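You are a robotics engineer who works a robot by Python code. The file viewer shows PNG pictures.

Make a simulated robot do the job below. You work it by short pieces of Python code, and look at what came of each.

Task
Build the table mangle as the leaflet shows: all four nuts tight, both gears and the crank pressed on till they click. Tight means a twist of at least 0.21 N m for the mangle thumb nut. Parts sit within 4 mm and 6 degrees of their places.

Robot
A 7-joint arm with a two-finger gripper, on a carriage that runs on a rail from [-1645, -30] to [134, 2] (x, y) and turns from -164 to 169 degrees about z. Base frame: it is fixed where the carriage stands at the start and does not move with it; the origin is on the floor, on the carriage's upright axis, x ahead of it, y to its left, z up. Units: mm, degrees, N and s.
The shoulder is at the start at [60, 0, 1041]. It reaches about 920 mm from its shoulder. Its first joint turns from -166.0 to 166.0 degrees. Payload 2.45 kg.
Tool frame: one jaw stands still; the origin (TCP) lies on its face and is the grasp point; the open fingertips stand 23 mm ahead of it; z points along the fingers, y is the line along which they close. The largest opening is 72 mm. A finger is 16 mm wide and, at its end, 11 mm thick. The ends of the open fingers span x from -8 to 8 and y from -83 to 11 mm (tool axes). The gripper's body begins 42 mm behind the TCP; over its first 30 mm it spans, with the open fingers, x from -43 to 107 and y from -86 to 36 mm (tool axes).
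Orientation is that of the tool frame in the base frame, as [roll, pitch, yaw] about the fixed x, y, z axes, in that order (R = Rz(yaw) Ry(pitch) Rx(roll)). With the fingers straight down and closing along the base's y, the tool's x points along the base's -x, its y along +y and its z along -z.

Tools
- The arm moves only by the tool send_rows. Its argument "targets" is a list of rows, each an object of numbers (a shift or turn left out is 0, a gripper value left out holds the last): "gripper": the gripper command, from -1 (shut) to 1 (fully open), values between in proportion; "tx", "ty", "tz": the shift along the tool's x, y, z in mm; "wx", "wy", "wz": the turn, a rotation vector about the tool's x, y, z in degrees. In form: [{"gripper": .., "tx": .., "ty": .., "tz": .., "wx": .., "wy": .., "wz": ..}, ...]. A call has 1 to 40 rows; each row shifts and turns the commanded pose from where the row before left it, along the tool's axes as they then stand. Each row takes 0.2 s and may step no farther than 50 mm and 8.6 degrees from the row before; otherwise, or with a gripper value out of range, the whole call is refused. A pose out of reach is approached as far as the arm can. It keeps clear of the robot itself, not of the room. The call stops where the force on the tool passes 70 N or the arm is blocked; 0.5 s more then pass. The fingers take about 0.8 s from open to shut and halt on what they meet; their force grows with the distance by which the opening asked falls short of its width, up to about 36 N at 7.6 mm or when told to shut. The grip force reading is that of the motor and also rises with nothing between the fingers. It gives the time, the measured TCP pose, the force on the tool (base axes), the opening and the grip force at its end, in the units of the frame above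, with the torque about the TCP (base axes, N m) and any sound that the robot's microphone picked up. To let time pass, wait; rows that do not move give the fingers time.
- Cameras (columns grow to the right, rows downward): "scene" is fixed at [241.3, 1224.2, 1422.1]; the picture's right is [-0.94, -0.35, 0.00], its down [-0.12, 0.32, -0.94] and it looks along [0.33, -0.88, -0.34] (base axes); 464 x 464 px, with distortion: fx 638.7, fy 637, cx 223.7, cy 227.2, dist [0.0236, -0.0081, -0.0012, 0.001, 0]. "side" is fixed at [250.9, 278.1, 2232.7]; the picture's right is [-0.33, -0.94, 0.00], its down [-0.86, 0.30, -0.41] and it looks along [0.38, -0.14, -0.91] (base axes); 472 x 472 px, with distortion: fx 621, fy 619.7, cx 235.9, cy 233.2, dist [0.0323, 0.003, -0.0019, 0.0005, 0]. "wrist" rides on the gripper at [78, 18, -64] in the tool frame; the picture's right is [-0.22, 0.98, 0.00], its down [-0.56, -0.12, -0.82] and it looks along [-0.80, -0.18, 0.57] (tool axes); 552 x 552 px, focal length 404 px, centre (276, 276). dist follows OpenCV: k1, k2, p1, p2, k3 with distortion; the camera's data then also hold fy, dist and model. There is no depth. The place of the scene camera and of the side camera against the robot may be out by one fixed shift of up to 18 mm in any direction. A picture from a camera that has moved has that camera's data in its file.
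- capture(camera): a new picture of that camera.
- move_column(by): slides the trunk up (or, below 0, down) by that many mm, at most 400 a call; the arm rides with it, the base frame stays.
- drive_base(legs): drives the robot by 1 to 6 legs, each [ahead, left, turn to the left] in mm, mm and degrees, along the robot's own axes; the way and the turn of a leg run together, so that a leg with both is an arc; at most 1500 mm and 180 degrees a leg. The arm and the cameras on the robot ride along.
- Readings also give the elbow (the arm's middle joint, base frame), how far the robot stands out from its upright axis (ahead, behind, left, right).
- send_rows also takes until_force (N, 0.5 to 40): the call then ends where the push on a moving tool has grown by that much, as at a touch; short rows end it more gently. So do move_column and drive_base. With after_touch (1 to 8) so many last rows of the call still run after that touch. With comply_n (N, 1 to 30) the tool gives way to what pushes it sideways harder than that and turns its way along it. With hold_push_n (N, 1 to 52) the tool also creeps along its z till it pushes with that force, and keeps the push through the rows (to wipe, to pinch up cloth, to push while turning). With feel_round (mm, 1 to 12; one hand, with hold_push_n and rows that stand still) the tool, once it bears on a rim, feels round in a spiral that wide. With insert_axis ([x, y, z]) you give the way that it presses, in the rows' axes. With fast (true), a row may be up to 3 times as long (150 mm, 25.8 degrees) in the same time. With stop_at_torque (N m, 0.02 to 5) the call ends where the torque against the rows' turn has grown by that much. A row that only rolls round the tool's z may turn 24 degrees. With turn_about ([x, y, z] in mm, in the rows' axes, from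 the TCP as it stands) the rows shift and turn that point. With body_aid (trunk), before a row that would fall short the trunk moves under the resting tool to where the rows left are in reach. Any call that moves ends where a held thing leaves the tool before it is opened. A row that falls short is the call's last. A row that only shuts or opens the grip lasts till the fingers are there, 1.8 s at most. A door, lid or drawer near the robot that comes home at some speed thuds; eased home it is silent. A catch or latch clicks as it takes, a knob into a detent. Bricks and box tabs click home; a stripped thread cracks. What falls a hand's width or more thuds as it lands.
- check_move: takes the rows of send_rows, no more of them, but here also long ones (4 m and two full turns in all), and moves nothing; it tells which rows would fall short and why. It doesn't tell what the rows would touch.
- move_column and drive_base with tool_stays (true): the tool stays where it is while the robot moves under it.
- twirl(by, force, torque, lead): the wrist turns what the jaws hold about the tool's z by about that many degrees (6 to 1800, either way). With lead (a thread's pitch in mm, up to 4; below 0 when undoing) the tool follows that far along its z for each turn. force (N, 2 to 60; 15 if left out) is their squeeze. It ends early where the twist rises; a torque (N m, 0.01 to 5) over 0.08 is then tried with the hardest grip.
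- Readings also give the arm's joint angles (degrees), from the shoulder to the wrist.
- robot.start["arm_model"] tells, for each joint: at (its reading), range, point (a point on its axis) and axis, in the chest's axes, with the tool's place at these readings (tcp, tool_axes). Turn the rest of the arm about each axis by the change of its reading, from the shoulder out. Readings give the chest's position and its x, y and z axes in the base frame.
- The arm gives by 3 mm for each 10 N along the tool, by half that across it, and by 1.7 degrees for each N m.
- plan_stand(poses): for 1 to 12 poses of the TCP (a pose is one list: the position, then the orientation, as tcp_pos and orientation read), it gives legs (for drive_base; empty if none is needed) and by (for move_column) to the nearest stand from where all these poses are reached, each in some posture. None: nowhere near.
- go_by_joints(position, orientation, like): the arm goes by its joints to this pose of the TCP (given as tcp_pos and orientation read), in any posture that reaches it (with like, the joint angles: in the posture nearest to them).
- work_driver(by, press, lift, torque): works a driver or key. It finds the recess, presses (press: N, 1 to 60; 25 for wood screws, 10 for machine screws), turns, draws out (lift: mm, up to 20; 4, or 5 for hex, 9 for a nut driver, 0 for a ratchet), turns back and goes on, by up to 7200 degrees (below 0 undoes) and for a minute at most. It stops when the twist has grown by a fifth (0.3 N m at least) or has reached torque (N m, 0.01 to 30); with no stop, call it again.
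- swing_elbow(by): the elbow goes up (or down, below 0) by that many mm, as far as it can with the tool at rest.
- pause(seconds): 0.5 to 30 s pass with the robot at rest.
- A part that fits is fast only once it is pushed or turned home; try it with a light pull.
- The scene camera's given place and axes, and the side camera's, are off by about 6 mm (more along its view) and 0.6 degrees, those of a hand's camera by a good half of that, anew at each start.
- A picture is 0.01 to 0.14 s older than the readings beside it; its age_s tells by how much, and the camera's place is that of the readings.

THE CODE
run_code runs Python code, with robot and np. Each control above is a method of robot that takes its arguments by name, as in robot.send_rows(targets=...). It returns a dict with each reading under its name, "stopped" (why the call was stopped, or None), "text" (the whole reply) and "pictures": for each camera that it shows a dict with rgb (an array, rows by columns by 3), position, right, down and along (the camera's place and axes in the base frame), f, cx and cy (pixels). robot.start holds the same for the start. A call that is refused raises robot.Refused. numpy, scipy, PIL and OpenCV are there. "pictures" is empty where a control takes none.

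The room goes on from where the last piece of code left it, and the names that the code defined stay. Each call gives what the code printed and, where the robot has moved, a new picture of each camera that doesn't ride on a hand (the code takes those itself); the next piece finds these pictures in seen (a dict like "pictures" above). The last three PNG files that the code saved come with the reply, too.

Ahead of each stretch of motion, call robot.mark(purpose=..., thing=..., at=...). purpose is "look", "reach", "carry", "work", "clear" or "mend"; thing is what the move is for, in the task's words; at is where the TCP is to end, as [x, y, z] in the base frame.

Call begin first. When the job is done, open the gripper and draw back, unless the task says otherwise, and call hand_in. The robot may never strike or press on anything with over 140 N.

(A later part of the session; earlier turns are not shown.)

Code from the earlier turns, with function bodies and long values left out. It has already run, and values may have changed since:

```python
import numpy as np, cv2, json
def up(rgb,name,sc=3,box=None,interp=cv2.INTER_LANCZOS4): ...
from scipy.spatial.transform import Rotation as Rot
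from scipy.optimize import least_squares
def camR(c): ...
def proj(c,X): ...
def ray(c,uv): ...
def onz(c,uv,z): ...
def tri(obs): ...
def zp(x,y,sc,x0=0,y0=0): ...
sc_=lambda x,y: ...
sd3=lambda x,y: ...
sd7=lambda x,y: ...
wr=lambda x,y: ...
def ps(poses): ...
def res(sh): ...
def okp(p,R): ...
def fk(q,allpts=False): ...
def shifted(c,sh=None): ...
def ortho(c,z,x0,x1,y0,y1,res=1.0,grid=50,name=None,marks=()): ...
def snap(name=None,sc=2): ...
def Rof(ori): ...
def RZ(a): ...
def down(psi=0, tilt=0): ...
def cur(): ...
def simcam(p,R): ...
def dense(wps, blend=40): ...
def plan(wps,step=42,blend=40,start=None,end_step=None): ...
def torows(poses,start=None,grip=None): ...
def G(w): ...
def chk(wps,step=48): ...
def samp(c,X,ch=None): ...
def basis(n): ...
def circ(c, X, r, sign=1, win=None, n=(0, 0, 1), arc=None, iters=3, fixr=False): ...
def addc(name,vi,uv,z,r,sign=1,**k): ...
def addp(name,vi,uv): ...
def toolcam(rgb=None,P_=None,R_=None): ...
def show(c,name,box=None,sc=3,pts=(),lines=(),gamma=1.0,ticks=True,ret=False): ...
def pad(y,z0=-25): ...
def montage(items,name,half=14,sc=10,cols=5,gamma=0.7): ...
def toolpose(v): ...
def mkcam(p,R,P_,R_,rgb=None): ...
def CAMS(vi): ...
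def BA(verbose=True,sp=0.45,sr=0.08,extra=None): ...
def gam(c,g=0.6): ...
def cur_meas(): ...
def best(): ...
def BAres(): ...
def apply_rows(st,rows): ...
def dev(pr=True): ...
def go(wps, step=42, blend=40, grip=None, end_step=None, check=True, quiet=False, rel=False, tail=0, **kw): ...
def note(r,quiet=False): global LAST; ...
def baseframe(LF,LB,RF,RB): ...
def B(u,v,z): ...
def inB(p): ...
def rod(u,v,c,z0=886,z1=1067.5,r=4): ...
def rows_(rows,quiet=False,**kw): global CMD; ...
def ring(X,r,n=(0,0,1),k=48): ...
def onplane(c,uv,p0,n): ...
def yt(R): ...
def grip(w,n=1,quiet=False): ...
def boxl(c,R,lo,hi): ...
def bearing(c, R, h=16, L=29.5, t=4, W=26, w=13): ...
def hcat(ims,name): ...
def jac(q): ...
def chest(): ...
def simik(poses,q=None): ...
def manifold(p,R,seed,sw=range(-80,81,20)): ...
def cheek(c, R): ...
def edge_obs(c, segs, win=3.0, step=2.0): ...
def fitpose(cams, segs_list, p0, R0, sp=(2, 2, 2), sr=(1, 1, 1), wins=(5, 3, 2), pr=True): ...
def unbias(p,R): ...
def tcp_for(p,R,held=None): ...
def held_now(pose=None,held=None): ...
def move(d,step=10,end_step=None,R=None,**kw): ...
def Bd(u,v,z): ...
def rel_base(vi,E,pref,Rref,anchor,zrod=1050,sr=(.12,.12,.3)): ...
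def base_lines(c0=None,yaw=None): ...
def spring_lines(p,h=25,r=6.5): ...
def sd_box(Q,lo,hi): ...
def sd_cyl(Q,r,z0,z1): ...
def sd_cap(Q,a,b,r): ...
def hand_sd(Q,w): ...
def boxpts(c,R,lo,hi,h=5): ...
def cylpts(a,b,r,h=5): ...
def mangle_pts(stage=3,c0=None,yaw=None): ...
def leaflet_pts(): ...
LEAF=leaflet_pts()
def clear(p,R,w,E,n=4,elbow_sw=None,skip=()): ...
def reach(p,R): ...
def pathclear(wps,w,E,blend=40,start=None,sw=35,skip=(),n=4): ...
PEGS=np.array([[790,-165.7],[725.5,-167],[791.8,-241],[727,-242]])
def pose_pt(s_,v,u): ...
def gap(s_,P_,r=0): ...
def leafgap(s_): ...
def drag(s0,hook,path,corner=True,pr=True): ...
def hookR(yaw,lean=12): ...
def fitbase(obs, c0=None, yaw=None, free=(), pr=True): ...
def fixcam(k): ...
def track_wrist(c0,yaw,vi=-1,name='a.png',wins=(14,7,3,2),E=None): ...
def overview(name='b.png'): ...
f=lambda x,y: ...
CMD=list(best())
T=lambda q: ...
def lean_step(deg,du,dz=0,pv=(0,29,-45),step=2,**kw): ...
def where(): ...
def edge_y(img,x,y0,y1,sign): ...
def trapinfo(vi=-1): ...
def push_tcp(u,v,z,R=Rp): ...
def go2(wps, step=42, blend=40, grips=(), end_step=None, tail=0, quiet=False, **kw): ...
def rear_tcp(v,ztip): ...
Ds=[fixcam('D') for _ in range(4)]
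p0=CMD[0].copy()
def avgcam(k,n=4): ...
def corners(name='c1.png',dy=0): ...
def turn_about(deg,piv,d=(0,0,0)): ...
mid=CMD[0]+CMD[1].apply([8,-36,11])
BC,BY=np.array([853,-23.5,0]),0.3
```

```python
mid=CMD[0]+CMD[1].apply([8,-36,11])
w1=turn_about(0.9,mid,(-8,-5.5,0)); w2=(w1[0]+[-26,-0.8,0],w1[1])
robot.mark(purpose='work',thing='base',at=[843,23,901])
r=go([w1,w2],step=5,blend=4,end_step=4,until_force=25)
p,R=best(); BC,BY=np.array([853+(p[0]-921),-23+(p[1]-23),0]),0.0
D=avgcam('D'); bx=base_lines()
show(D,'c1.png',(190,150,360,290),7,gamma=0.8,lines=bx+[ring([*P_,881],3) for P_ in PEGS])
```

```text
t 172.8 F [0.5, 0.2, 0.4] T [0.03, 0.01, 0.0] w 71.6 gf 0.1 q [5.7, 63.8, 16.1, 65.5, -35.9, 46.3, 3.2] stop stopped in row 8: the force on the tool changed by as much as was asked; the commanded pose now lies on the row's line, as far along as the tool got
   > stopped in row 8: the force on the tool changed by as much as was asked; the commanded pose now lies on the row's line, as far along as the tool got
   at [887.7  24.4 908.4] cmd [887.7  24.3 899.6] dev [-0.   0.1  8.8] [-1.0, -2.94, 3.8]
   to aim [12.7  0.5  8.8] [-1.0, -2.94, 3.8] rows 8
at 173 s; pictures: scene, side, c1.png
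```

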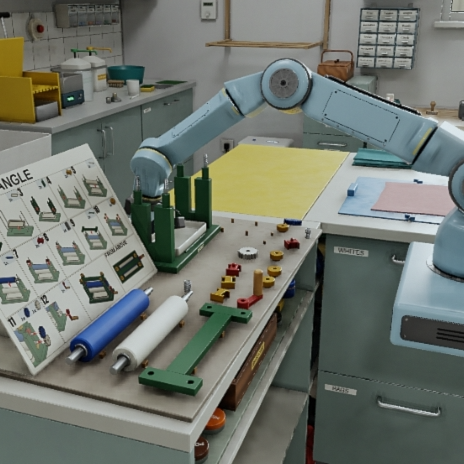

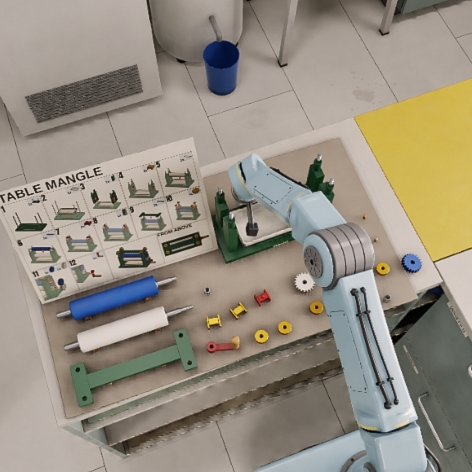

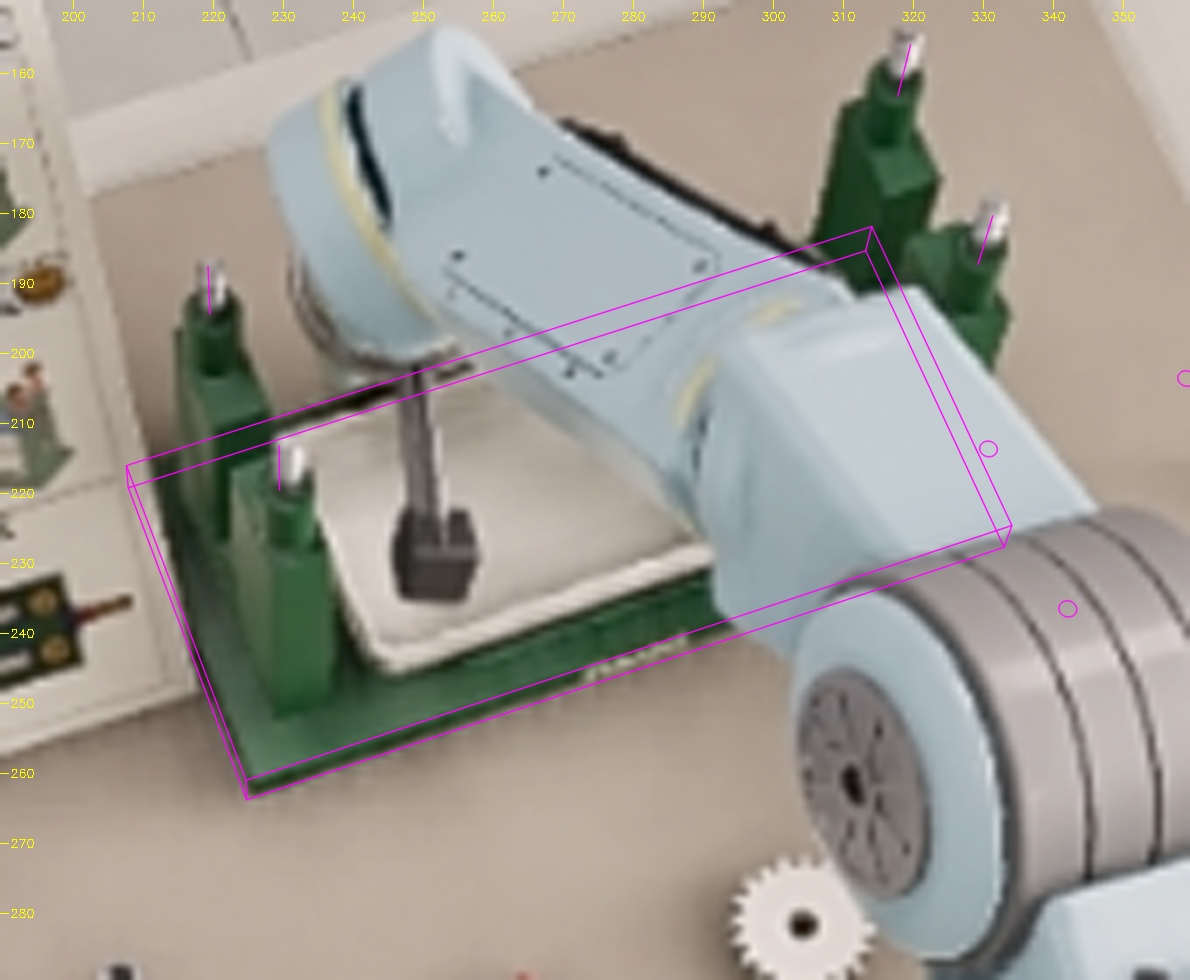

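```python
D0=dict(Ds[0],rgb=np.mean([d['rgb'] for d in Ds],0).astype(np.uint8)); D1=D
def match(a,b,uv,h=7,s=16):
    u,v=int(round(uv[0])),int(round(uv[1])); k=4
    A=cv2.resize(a[v-h:v+h+1,u-h:u+h+1],None,fx=k,fy=k,interpolation=cv2.INTER_CUBIC); Bm=cv2.resize(b[v-h-s:v+h+s+1,u-h-s:u+h+s+1],None,fx=k,fy=k,interpolation=cv2.INTER_CUBIC)
    m=cv2.matchTemplate(Bm,A,cv2.TM_CCOEFF_NORMED); _,mx,_,loc=cv2.minMaxLoc(m); return np.array([u,v],float),np.array([u+loc[0]/k-s,v+loc[1]/k-s]),mx
pts={'y1':(657,122,880),'y2':(650,183,880),'r1':(671,61,882),'nut1':(586,96,885),'nut2':(590,37,885),'nut4':(651.5,-225.5,885),'spring2':(724,177,885),'bh1':(571.5,490,890),'bh2':(636,491,890),'bh3':(577,260.5,890),'bh4':(641,262,890),'peg':(792,-241,878),'hub':(597,204,886),'blue':(631,-295,877),'spring1':(577,-212,885)}
A_=[];B_=[]
for k,X in pts.items():
    a,b,m=match(D0['rgb'],D1['rgb'],proj(D0,np.array(X,float))[0]); pa_,pb_=onz(D0,a,X[2]),onz(D1,b,X[2]); print(k,(pb_-pa_)[:2].round(1),round(m,2))
    if m>0.8 and k!='blue': A_.append(pa_[:2]); B_.append(pb_[:2])
A_=np.array(A_);B_=np.array(B_); ca,cb=A_.mean(0),B_.mean(0); H=(A_-ca).T@(B_-cb); th=np.degrees(np.arctan2(H[0,1]-H[1,0],H[0,0]+H[1,1]))
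def M1(p):
    p=np.array(p,float); q=p.copy(); q[:2]=cb+RZ(th).apply([*(p[:2]-ca),0])[:2]; return q
print('rot',th,'shift',cb-ca,'res',np.abs(np.array([M1(a) for a in A_])-B_).max())
hcat([show(d,None,(20,110,460,450),2,ret=True) for d in(D0,D1)],'c1.png')
S=avgcam('S'); show(S,'c2.png',(0,140,340,440),3.4,gamma=0.8)
```

```text
y1 [-21.3   3.5] 0.97
y2 [-19.    3.6] 0.94
r1 [-22.5   3.1] 0.96
nut1 [-21.4   5.8] 0.97
nut2 [-23.    5.6] 0.97
nut4 [-31.1   3.8] 0.97
spring2 [-19.2   1.7] 0.93
bh1 [-9.8  6.2] 0.95
bh2 [-9.9  4.1] 0.97
bh3 [-17.1   5.6] 0.97
bh4 [-17.2   3.8] 0.96
peg [-32.2   0.1] 0.96
hub [-18.8   5.3] 0.97
blue [-18.1  -0.1] 0.95
spring1 [-30.6   6.6] 0.88
rot -1.6975884083027744 shift [-20.9   4.2] res 0.46561702095789315
at 173 s; pictures: c1.png, c2.png
```

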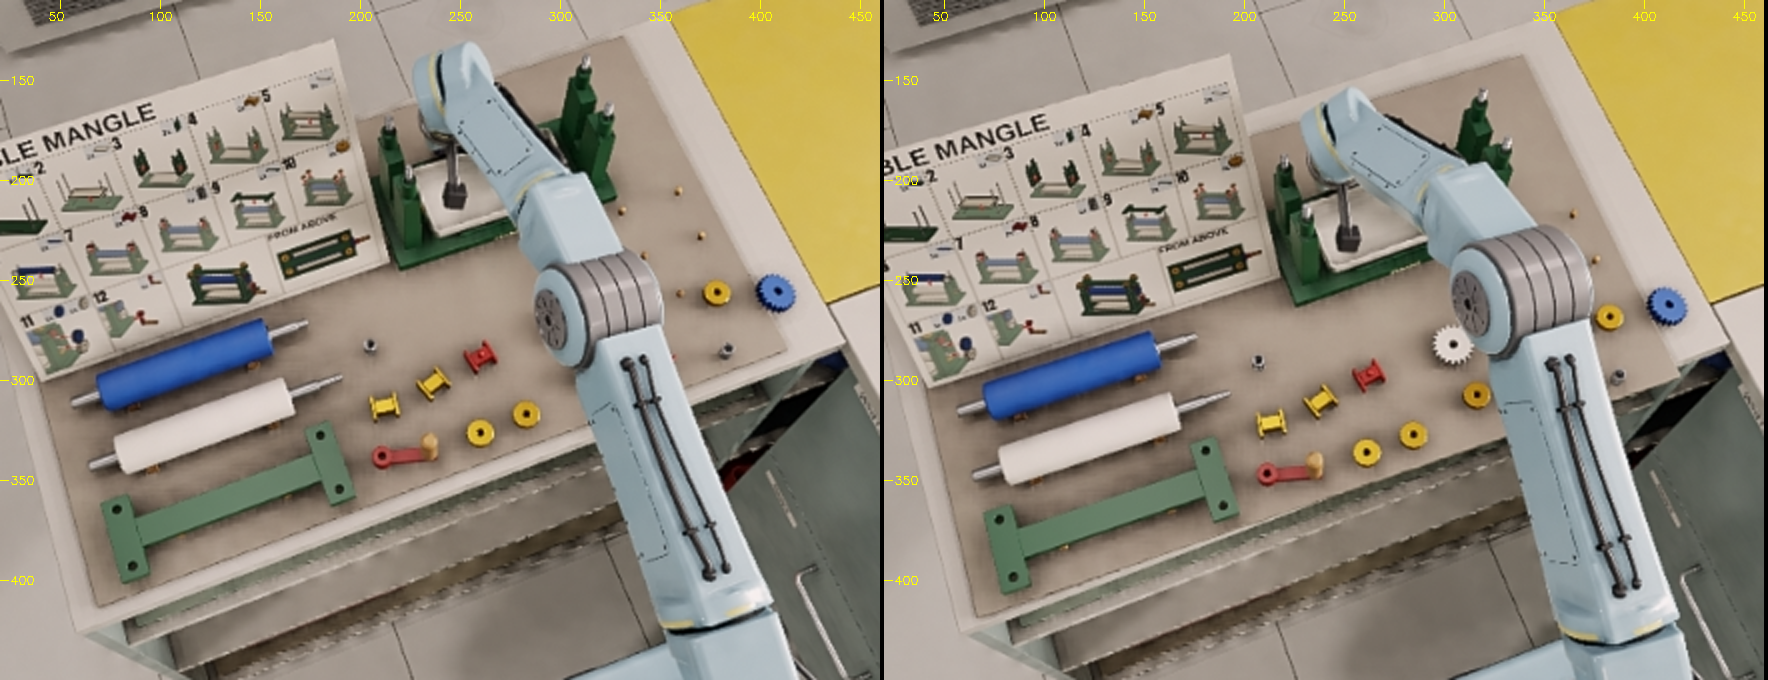

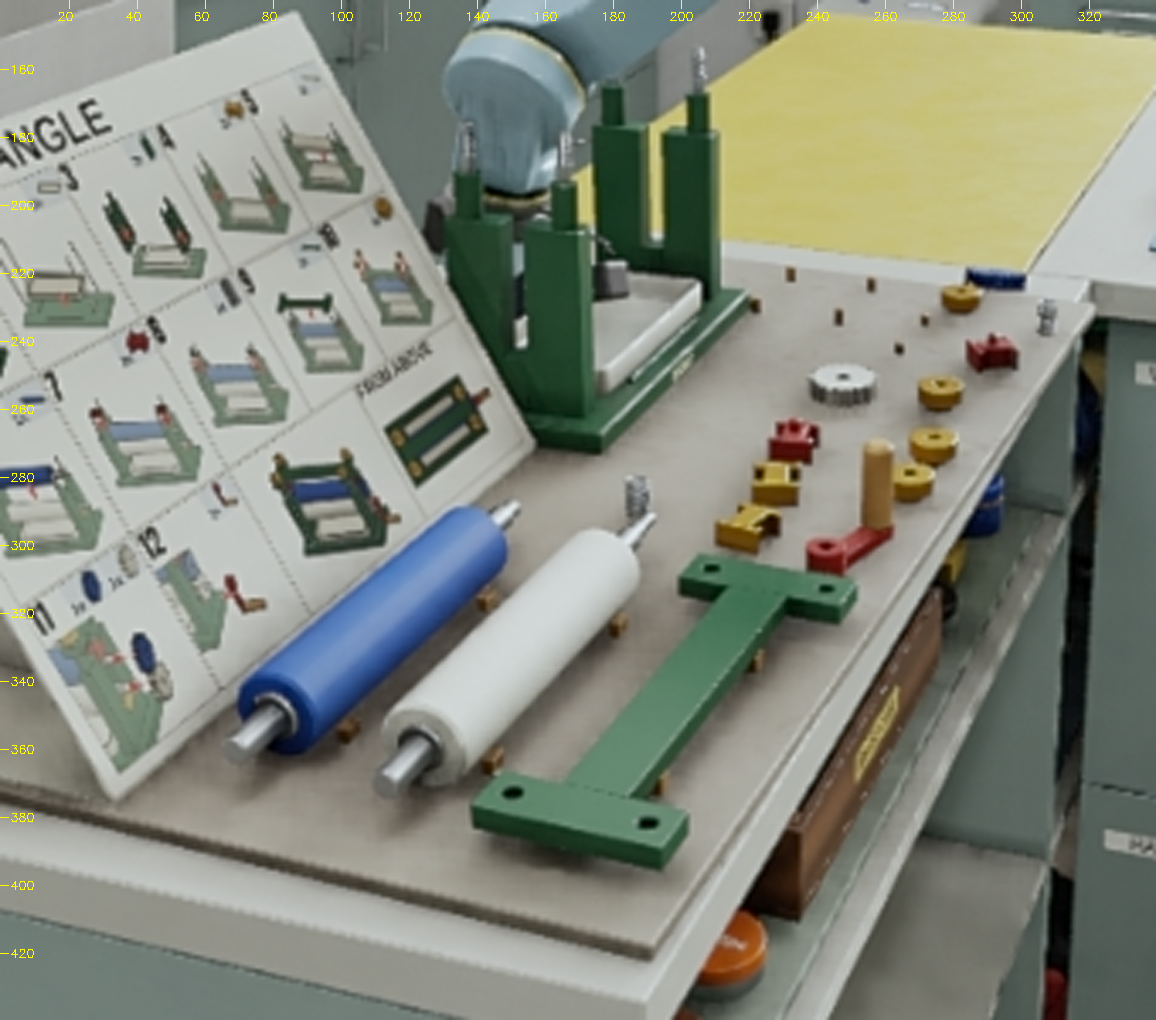

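```python
PEGS0=[np.array(P_,float) for P_ in PEGS]; PEGS=[M1(P_) for P_ in PEGS0]; LEAF0=LEAF.copy(); LEAF=np.array([M1(q) for q in LEAF0])
LF=[M1([818,118.5,869.5]),M1([1012,123.5,869.5])]; print(PEGS[:2],LF)
f7=lambda x,y:np.array([190+(x+0.5)/7-0.5,150+(y+0.5)/7-0.5])
obs=[(D,(115,32,1068.5),f7(214,268),1),(D,(115,-32,1068.5),f7(290,447),1),(D,(-115,32,1068.5),f7(908,39),1),(D,(-115,-32,1068.5),f7(994,210),1),(D,(138.3,-61.5,887.3),f7(247,779),1)]
BC,BY=fitbase(obs,BC,0)
print('corner',B(-138.3,-61.5,0),'left',B(138.3,-25,0),B(138.3,61.5,0))
CMD=list(best()); print(CMD[0],CMD[1].as_euler('xyz',degrees=True))
show(D,'c1.png',(200,225,240,270),22,gamma=0.8,lines=base_lines()+[LF])
v=snap('a.png')
```

```text
[array([ 760.5, -165.9]), array([ 696. , -165.3])] [array([796.9, 117.3, 869.5]), array([990.9, 116.6, 869.5])]
base [819.94, -22.81, 0.65] res [[-0.4, -0.1], [-0.8, -0.1], [0.4, -0.0], [0.2, -0.1], [0.6, 0.4]]
corner [ 760.  -161.8    0. ] left [793.4 115.2   0. ] [879.9 116.2   0. ]
[887.7  24.4 908.4] [-179.    13.9 -178.4]
view 56
at 173 s; pictures: c1.png, a.png
```

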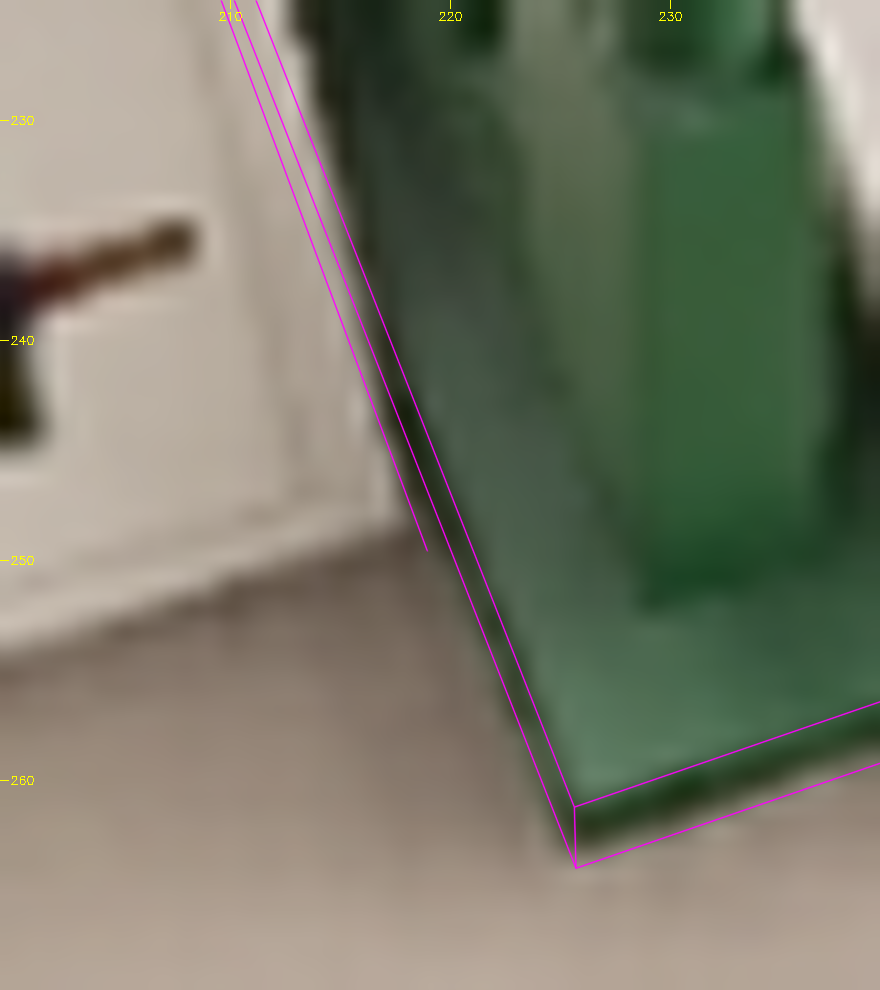

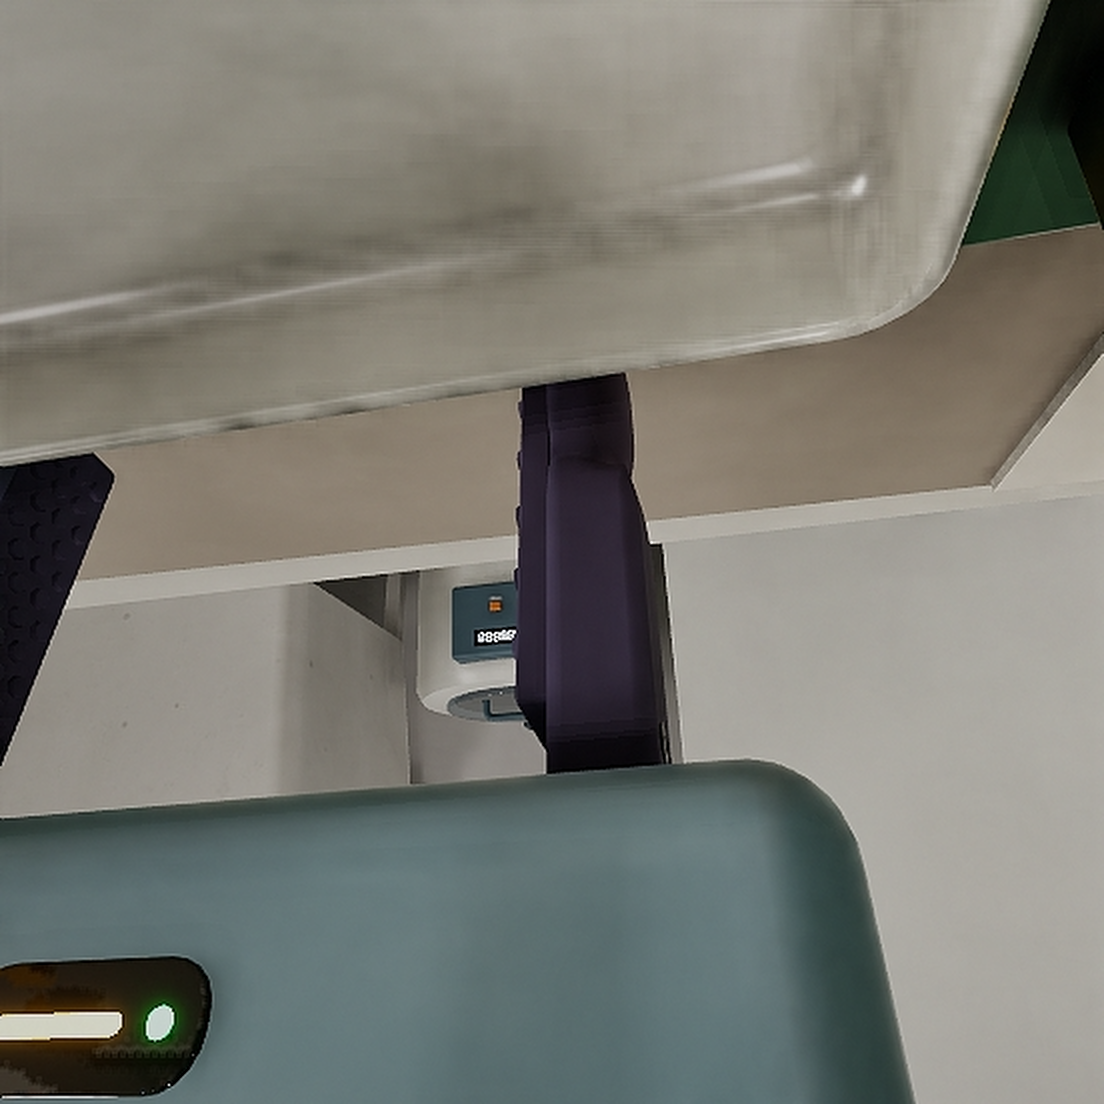

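```python
c=CAMS(-1)
print('foot',[onz(c,wr(*q),869.5) for q in((990,485),(1050,410),(1102,338))])
print('base rear top edge',[onz(c,wr(*q),887.3) for q in((965,245),(1095,223))])
show(c,'a.png',(440,60,552,280),5,gamma=0.7,lines=base_lines()+[LF])
S=avgcam('S',6); show(S,'c2.png',(195,205,245,245),20,gamma=0.8,lines=base_lines()+[ring([*P_,881],3) for P_ in PEGS[:2]])
```

```text
foot [array([993.7, 117.9, 869.5]), array([957.9, 118.9, 869.5]), array([933. , 118.6, 869.5])]
base rear top edge [array([879.6,  77.9, 887.3]), array([879.3,  91.5, 887.3])]
at 173 s; pictures: a.png, c2.png
```

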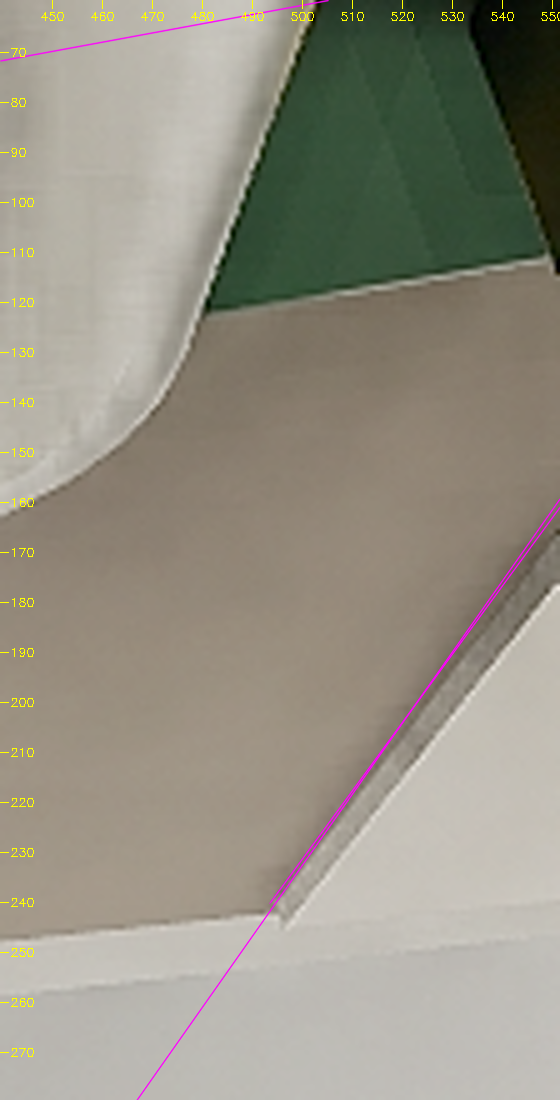

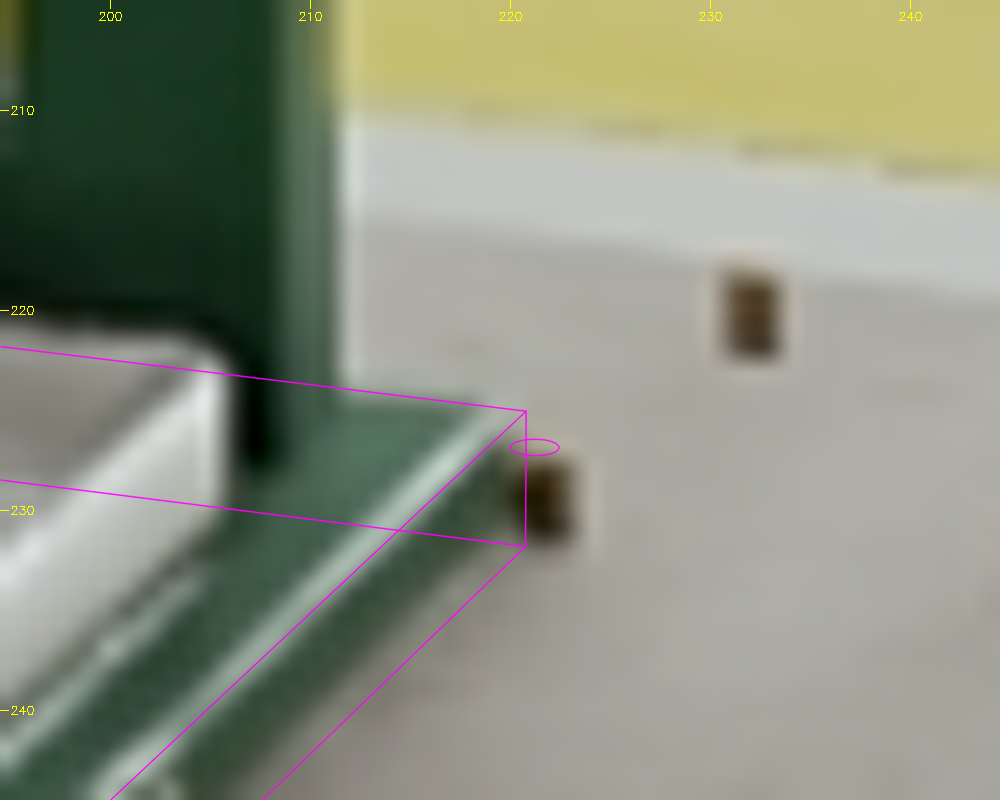

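```python
BC,BY=np.array([821.0,-22.8,0]),0.85
def gearpose(C,a,t,phi,rad,zg=15):
    # C gear centre, a insertion axis; t tilt of a from tool z toward tool +x; phi roll (0: tool x-ish up)
    upv=np.array([0,0,1.]); side=np.cross(a,upv)          # a=+y -> side=+x
    xg=np.cos(np.radians(phi))*upv+np.sin(np.radians(phi))*side; yg=np.cross(a,xg)
    R=Rot.from_matrix(np.c_[xg,yg,a])*Rot.from_euler('y',-t,degrees=True)
    return np.array(C)-R.apply([0,-rad,zg]),R
def floor_clear(p,R,w):
    pts=[((0,0,-181.6),62),((88,20,-72),24),((0,0,-130),50),((-35,0,-62),22),((0,-80,-62),22),((0,10,-62),22)]
    return min((p+R.apply(q))[2]-r for q,r in pts)-869.5
for xc in (821,770):
  for nm,u,z,rad in(('white',-190,944,25),('crank',-200,944,11)):
    out=[]
    for t in range(-25,51,5):
        best_=None
        for phi in range(-180,180,10):
            p,R=gearpose([xc-u*0.015,-22.8+u,z],Bd(1,0,0),t,phi,rad)
            if floor_clear(p,R,2*rad)<8: continue
            if nm=='white' and abs(R.apply([0,1,0])[2])>0.6: continue
            w=p-181.6*R.apply([0,0,1]); d=np.linalg.norm(w-[188,2,1101]); dh=np.linalg.norm((w-[188,2,0])[:2])
            if best_ is None or d<best_[0]: best_=(round(d),round(dh),phi)
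        out.append((t,best_))
    print(xc,nm,out)
for u,v in((115,32),(-115,32),(115,-32),(-115,-32)):
    q=B(u,v,1065); print(q,round(np.linalg.norm(q+[0,0,181.6]-[188,2,1101])+15.5))
```

```text
821 white [(-25, (745, 741, -170)), (-20, (758, 753, -160)), (-15, (766, 759, -150)), (-10, (763, 754, -150)), (-5, (801, 785, -30)), (0, (791, 778, -30)), (5, (781, 770, -30)), (10, (771, 762, -30)), (15, (760, 753, -30)), (20, (748, 743, -30)), (25, (737, 733, -30)), (30, (725, 722, -30)), (35, (713, 711, -30)), (40, (701, 700, -30)), (45, (689, 688, -30)), (50, (677, 677, -30))]
821 crank [(-25, (703, 687, 100)), (-20, (720, 703, 100)), (-15, (736, 719, 100)), (-10, (785, 775, -140)), (-5, (779, 767, -140)), (0, (787, 772, -40)), (5, (775, 763, -40)), (10, (759, 748, -50)), (15, (744, 735, -50)), (20, (730, 722, -50)), (25, (708, 700, -60)), (30, (692, 685, -60)), (35, (676, 670, -60)), (40, (659, 654, -60)), (45, (643, 638, -60)), (50, (627, 623, -60))]
770 white [(-25, (702, 698, -170)), (-20, (715, 710, -160)), (-15, (724, 717, -150)), (-10, (721, 712, -150)), (-5, (759, 742, -30)), (0, (749, 735, -30)), (5, (739, 728, -30)), (10, (729, 719, -30)), (15, (718, 710, -30)), (20, (706, 701, -30)), (25, (694, 691, -30)), (30, (682, 680, -30)), (35, (670, 669, -30)), (40, (658, 657, -30)), (45, (646, 645, -30)), (50, (633, 633, -30))]
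770 crank [(-25, (664, 646, 100)), (-20, (680, 662, 100)), (-15, (696, 678, 100)), (-10, (743, 732, -140)), (-5, (738, 725, -140)), (0, (745, 730, -40)), (5, (734, 721, -40)), (10, (718, 706, -50)), (15, (703, 694, -50)), (20, (689, 681, -50)), (25, (668, 659, -60)), (30, (652, 644, -60)), (35, (635, 629, -60)), (40, (619, 613, -60)), (45, (602, 597, -60)), (50, (586, 581, -60))]
[ 851.3   92.7 1065. ] 701
[ 854.7 -137.3 1065. ] 712
[ 787.3   91.7 1065. ] 639
[ 790.7 -138.3 1065. ] 651
at 173 s; pictures: none, as the robot has not moved
```

```python
xc=821
for nm,u,z,rad in(('blue',-165,989,25),('white',-190,944,25),('crank',-200,944,11)):
    print(nm)
    for t in list(range(-55,-14,5))+[25,30,35]:
        res=[]
        for phi in range(-180,180,10):
            p,R=gearpose([xc-u*0.015,-22.8+u,z],Bd(1,0,0),t,phi,rad)
            if floor_clear(p,R,2*rad)<8: continue
            if nm=='white' and abs(R.apply([0,1,0])[2])>0.65: continue
            w=p-181.6*R.apply([0,0,1]); d=np.linalg.norm(w-[188,2,1101])
            if d<722: res.append((phi,round(d)))
        print('  ',t,res)
```

```text
blue
   -55 [(-180, 685), (-170, 710), (90, 582), (100, 574), (110, 572), (120, 575), (130, 584), (140, 598), (150, 616), (160, 637), (170, 660)]
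   -50 [(-180, 690), (-170, 714), (90, 598), (100, 590), (110, 588), (120, 591), (130, 599), (140, 611), (150, 627), (160, 646), (170, 667)]
   -45 [(-180, 696), (-170, 718), (80, 625), (90, 614), (100, 607), (110, 605), (120, 607), (130, 613), (140, 624), (150, 638), (160, 656), (170, 675)]
   -40 [(-180, 701), (-170, 721), (80, 640), (90, 630), (100, 624), (110, 621), (120, 623), (130, 628), (140, 638), (150, 650), (160, 665), (170, 683)]
   -35 [(-180, 706), (80, 656), (90, 647), (100, 641), (110, 638), (120, 639), (130, 644), (140, 651), (150, 662), (160, 675), (170, 690)]
   -30 [(-180, 711), (80, 672), (90, 664), (100, 658), (110, 655), (120, 656), (130, 659), (140, 665), (150, 674), (160, 684), (170, 697)]
   -25 [(-180, 716), (80, 688), (90, 681), (100, 675), (110, 672), (120, 672), (130, 674), (140, 678), (150, 685), (160, 694), (170, 704)]
   -20 [(-180, 720), (70, 712), (80, 704), (90, 697), (100, 692), (110, 689), (120, 688), (130, 689), (140, 692), (150, 696), (160, 703), (170, 711)]
   -15 [(80, 719), (90, 713), (100, 709), (110, 705), (120, 704), (130, 703), (140, 705), (150, 708), (160, 712), (170, 717)]
   25 [(-140, 694), (-130, 685), (-120, 678), (-110, 674), (-100, 672), (-90, 672), (-80, 675), (-70, 680), (-60, 688), (-50, 697), (-40, 708), (-30, 720)]
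   30 [(-130, 674), (-120, 665), (-110, 659), (-100, 656), (-90, 655), (-80, 658), (-70, 664), (-60, 672), (-50, 683), (-40, 695), (-30, 709)]
   35 [(-120, 651), (-110, 644), (-100, 639), (-90, 638), (-80, 641), (-70, 647), (-60, 656), (-50, 668), (-40, 682), (-30, 698), (-20, 715)]
white
   -55 [(-180, 695), (-170, 720), (140, 613), (150, 629), (160, 649), (170, 671)]
   -50 [(-180, 702), (140, 627), (150, 641), (160, 659), (170, 679)]
   -45 [(-180, 708), (140, 641), (150, 654), (160, 670), (170, 688)]
   -40 [(-180, 715), (140, 655), (150, 666), (160, 680), (170, 697)]
   -35 [(-180, 721), (150, 679), (160, 691), (170, 705)]
   -30 [(170, 713)]
   -25 []
   -20 []
   -15 []
   25 []
   30 [(-40, 712)]
   35 [(-40, 698), (-30, 713)]
crank
   -55 [(-180, 712), (100, 602), (110, 601), (120, 605), (130, 614), (140, 627), (150, 644), (160, 665), (170, 688)]
   -50 [(-180, 719), (100, 619), (110, 617), (120, 621), (130, 628), (140, 641), (150, 657), (160, 675), (170, 696)]
   -45 [(100, 635), (110, 634), (120, 637), (130, 644), (140, 655), (150, 669), (160, 686), (170, 705)]
   -40 [(100, 652), (110, 651), (120, 653), (130, 659), (140, 669), (150, 681), (160, 697), (170, 713)]
   -35 [(100, 669), (110, 668), (120, 670), (130, 675), (140, 683), (150, 694), (160, 707), (170, 722)]
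   -30 [(100, 687), (110, 685), (160, 717)]
   -25 [(100, 703)]
   -20 [(100, 720)]
   -15 []
   25 [(-60, 708), (-50, 715)]
   30 [(-60, 692), (-50, 700), (-40, 709), (-30, 721)]
   35 [(-60, 676), (-50, 684), (-40, 695), (-30, 709)]
at 173 s; pictures: none, as the robot has not moved
```

```python
ENV=dict(mangle_pts(3),leaf=LEAF)
P={k:M1(v) for k,v in dict(y1=(657,122,869.5),y2=(650,183,869.5),r1=(671,61,869.5),r2=(599,-129,869.5),s1=(577,-212,869.5),s2=(724,177,869.5),n1=(586,96,869.5),n2=(590,37,869.5),n3=(611,-46,869.5),n4=(651.5,-225.5,869.5),gw=(675.5,-43.6,869.5),handle=(586,153,869.5),hub=(597,204,869.5)).items()}
ENV['handle']=cylpts(P['handle'],P['handle']+[0,0,61],9)
print(P)
Rg=down(18); ph=P['y1']+Rg.apply([0,19,0])+[0,0,78]
wps=[(np.array([893,18,955.]),down(1,-8)),(np.array([800,5,985.]),down(1,0)),(np.array([680,15,985.]),down(6)),(ph+[0,0,30],Rg),(ph,Rg)]
m=pathclear(wps,60,ENV,blend=40,n=6)
```

```text
{'y1': array([636. , 125.6, 869.5]), 'y2': array([630.9, 186.8, 869.5]), 'r1': array([648.2,  64.2, 869.5]), 'r2': array([ 570.6, -123.6,  869.5]), 's1': array([ 546.2, -205.9,  869.5]), 's2': array([704.6, 178.6, 869.5]), 'n1': array([564.3, 101.7, 869.5]), 'n2': array([566.6,  42.6, 869.5]), 'n3': array([585.1, -41. , 869.5]), 'n4': array([ 620.3, -221.6,  869.5]), 'gw': array([649.6, -40.5, 869.5]), 'handle': array([566. , 158.7, 869.5]), 'hub': array([578.5, 209.3, 869.5])}
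   clear [(3, ('fix', 'base'), np.float64(0.0)), (3, ('wrist', 'rodL'), np.float64(0.0)), (4, ('mov', 'base'), np.float64(0.0)), (10, ('wrist', 'cheekL'), np.float64(0.0)), (14, ('fix', 'tray'), np.float64(0.0)), (15, ('mov', 'tray'), np.float64(0.0))] reach 674
at 173 s; pictures: none, as the robot has not moved
```

```python
robot.mark(purpose='reach',thing='yellow bearing',at=[float(x) for x in P['y1']+Rg.apply([0,15,0])+[0,0,32]])
r=go2(wps,step=40,blend=40,grips=[(0.3,G(40))],end_step=6)
v=snap('a.png'); c=CAMS(-1)
show(c,'b2.png',None,2,lines=bearing(P['y1'],RZ(108),15,29.6,3,28,14)+base_lines(),gamma=0.7)
```

```text
t 176.0 F [-0.4, 0.3, 0.1] T [0.0, 0.01, -0.02] w 40.5 gf 0.2 q [-3.1, 40.2, 19.5, 114.1, -34.2, 34.5, 14.0] stop None
   at [632.4 144.2 943.7] cmd [630.2 143.7 947.5] dev [ 2.2  0.5 -3.8] [0.17, 0.01, -0.25]
   to aim [ 2.2  0.5 -3.8] [0.16, 0.01, -0.25] rows 14
view 57
at 176 s; pictures: scene, side, a.png, b2.png
```

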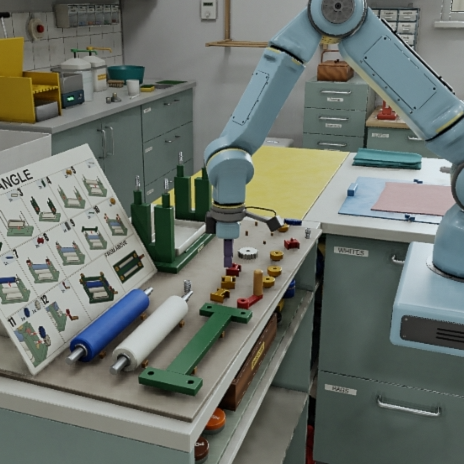

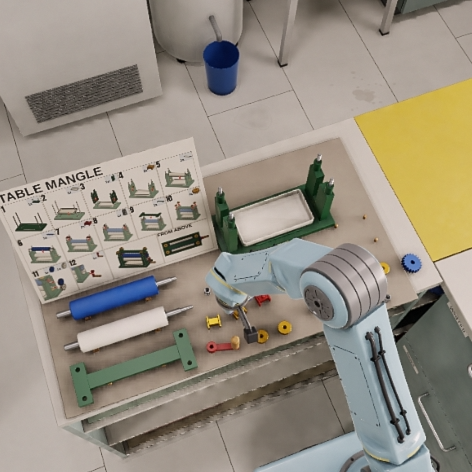

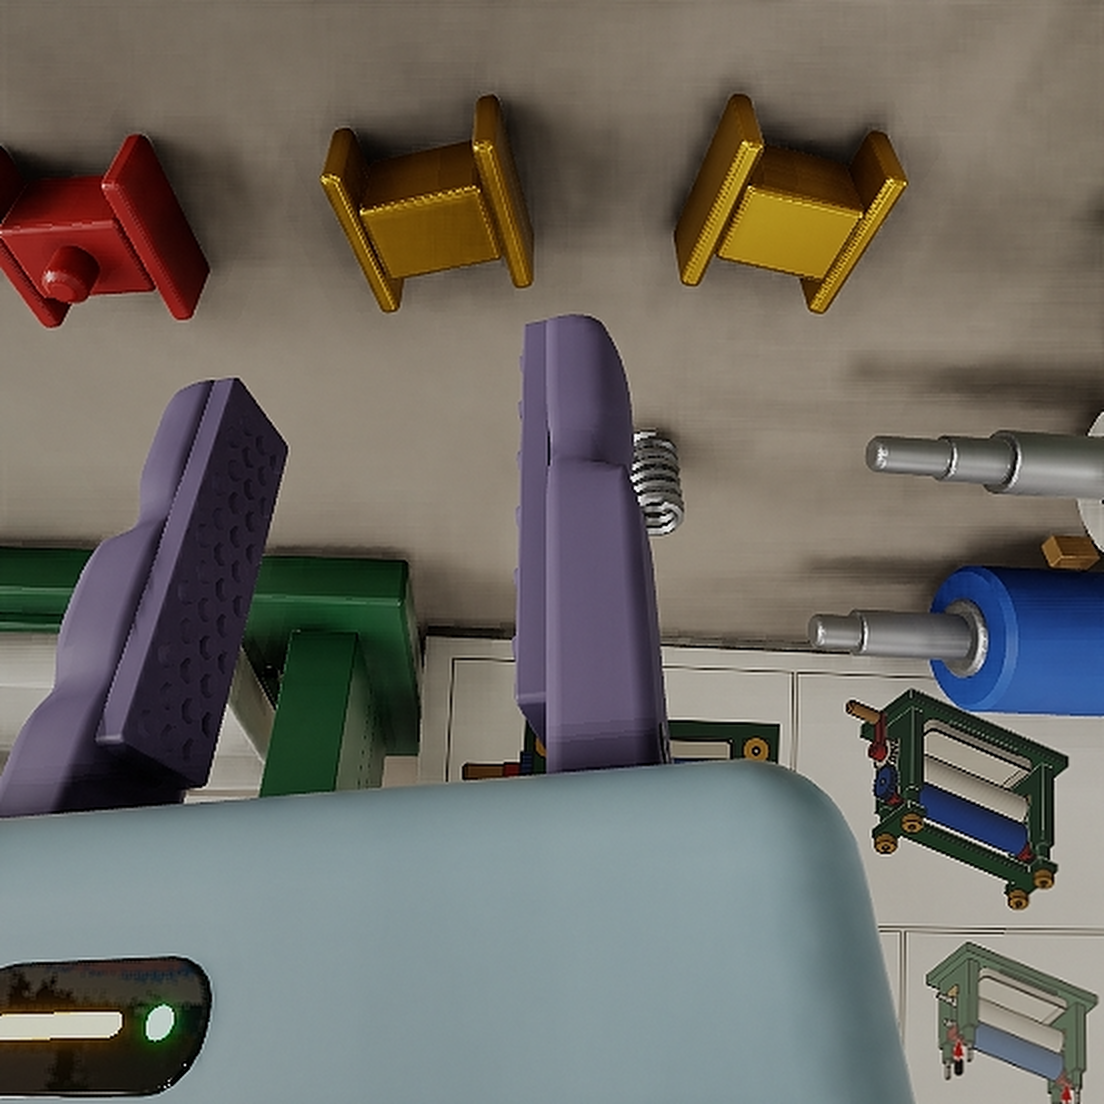

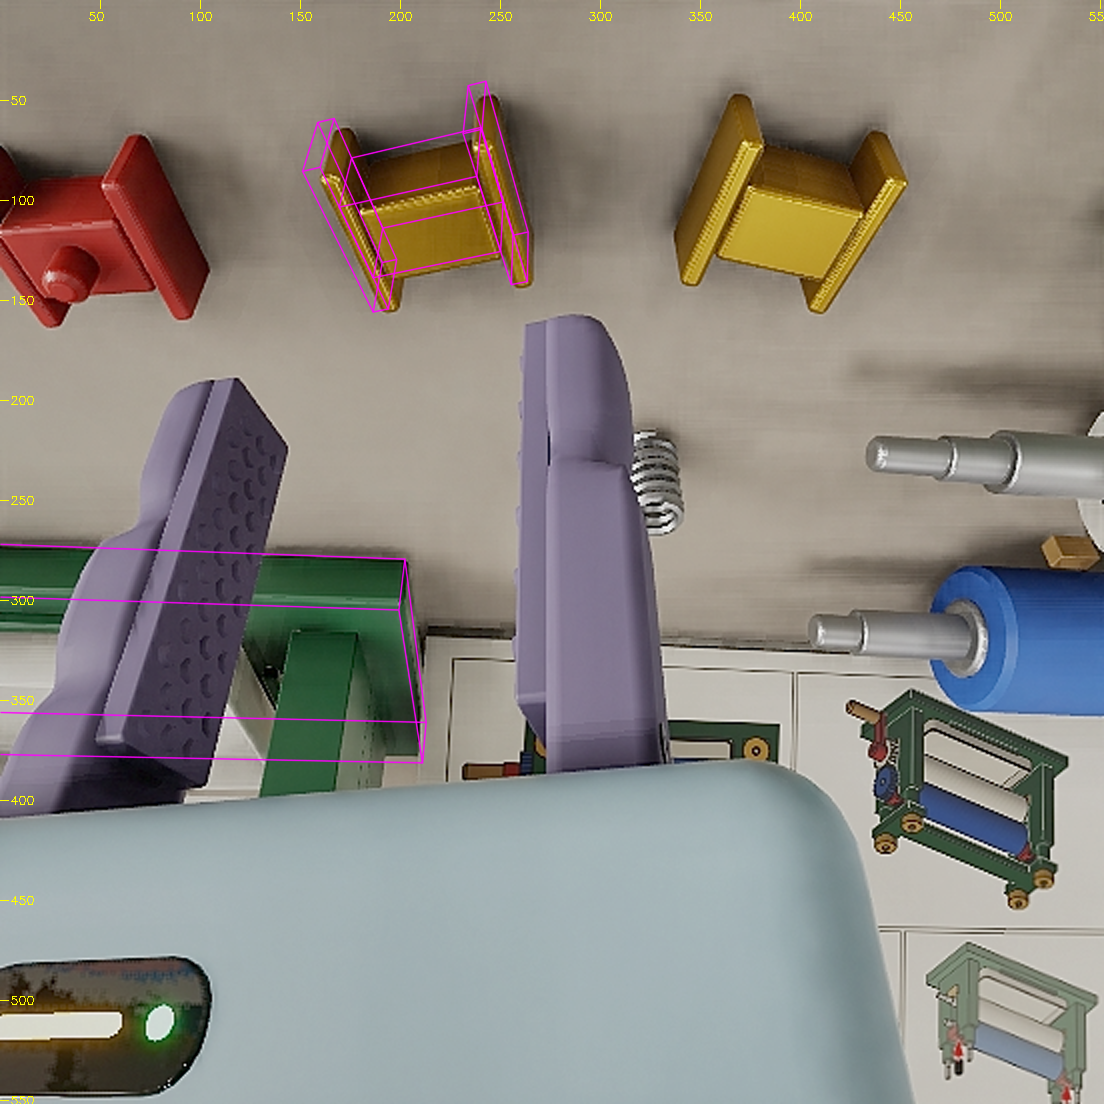

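```python
c=CAMS(-1)
def fitmodel(c,model,x0,sig,wins=(6,3,2,1.5),pr=True):
    # model(x) -> list of 3D segments
    x=np.array(x0,float); sig=np.array(sig,float); cams=c if isinstance(c,list) else [c]; models=model if isinstance(model,list) else [model]
    for win in wins:
        data=[]
        for cc,mm in zip(cams,models):
            segs=[np.array(s_,float) for s_ in mm(x)]; o=edge_obs(cc,segs,win)
            si=np.array([a[0] for a in o]); X=np.array([a[1] for a in o]); A=np.array([segs[k][0] for k in si]); Dd=np.array([segs[k][1]-segs[k][0] for k in si])
            t=((X-A)*Dd).sum(1)/(Dd*Dd).sum(1); data.append((cc,mm,si,t,np.array([a[2] for a in o]),np.array([a[3] for a in o])))
        def res(x):
            out=[]
            for cc,mm,si,t,n,u in data:
                sg=np.array(mm(x),float); X=sg[si,0]+t[:,None]*(sg[si,1]-sg[si,0]); out.append(((proj(cc,X)-u)*n).sum(1))
            return out
        def f_(x):
            e=np.concatenate(res(x)); return np.r_[e/(1+(e/0.6)**2)**.4/1.5,(x-x0)/sig]
        sol=least_squares(f_,x); x=sol.x
    if pr:
        for e,d in zip(res(x),data): print('  edges',[round(float(np.median(e[d[2]==k])),1) if (d[2]==k).any() else None for k in range(d[2].max()+1)])
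        print('  x',x.round(2).tolist(),'sd',np.sqrt(np.diag(np.linalg.inv(sol.jac.T@sol.jac))).round(2).tolist())
    return x
for nm,q in dict(lt_near=(322,178),lt_far=(386,311),rt_near=(494,143),rt_far=(532,286),w1=(361,210),w2=(478,185),w3=(391,280),w4=(499,257)).items(): print(nm,onz(c,wr(*q),884))
for nm,q in dict(lb=(332,130),rb=(498,96)).items(): print(nm,onz(c,wr(*q),869.5))
hcat([show(c,None,(150,35,280,170),6,gamma=0.6,ret=True),show(c,None,(330,35,460,170),6,gamma=0.6,ret=True)],'a.png')
```

```text
lt_near [628.5 110.  884. ]
lt_far [654.  118.2 884. ]
rt_near [620.5 137.3 884. ]
rt_far [646.2 145.  884. ]
w1 [633.7 115.7 884. ]
w2 [627.6 134.9 884. ]
w3 [647.  119.7 884. ]
w4 [640.6 138.8 884. ]
lb [628.4 109.5 869.5]
rb [620.4 137.5 869.5]
at 176 s; pictures: a.png
```

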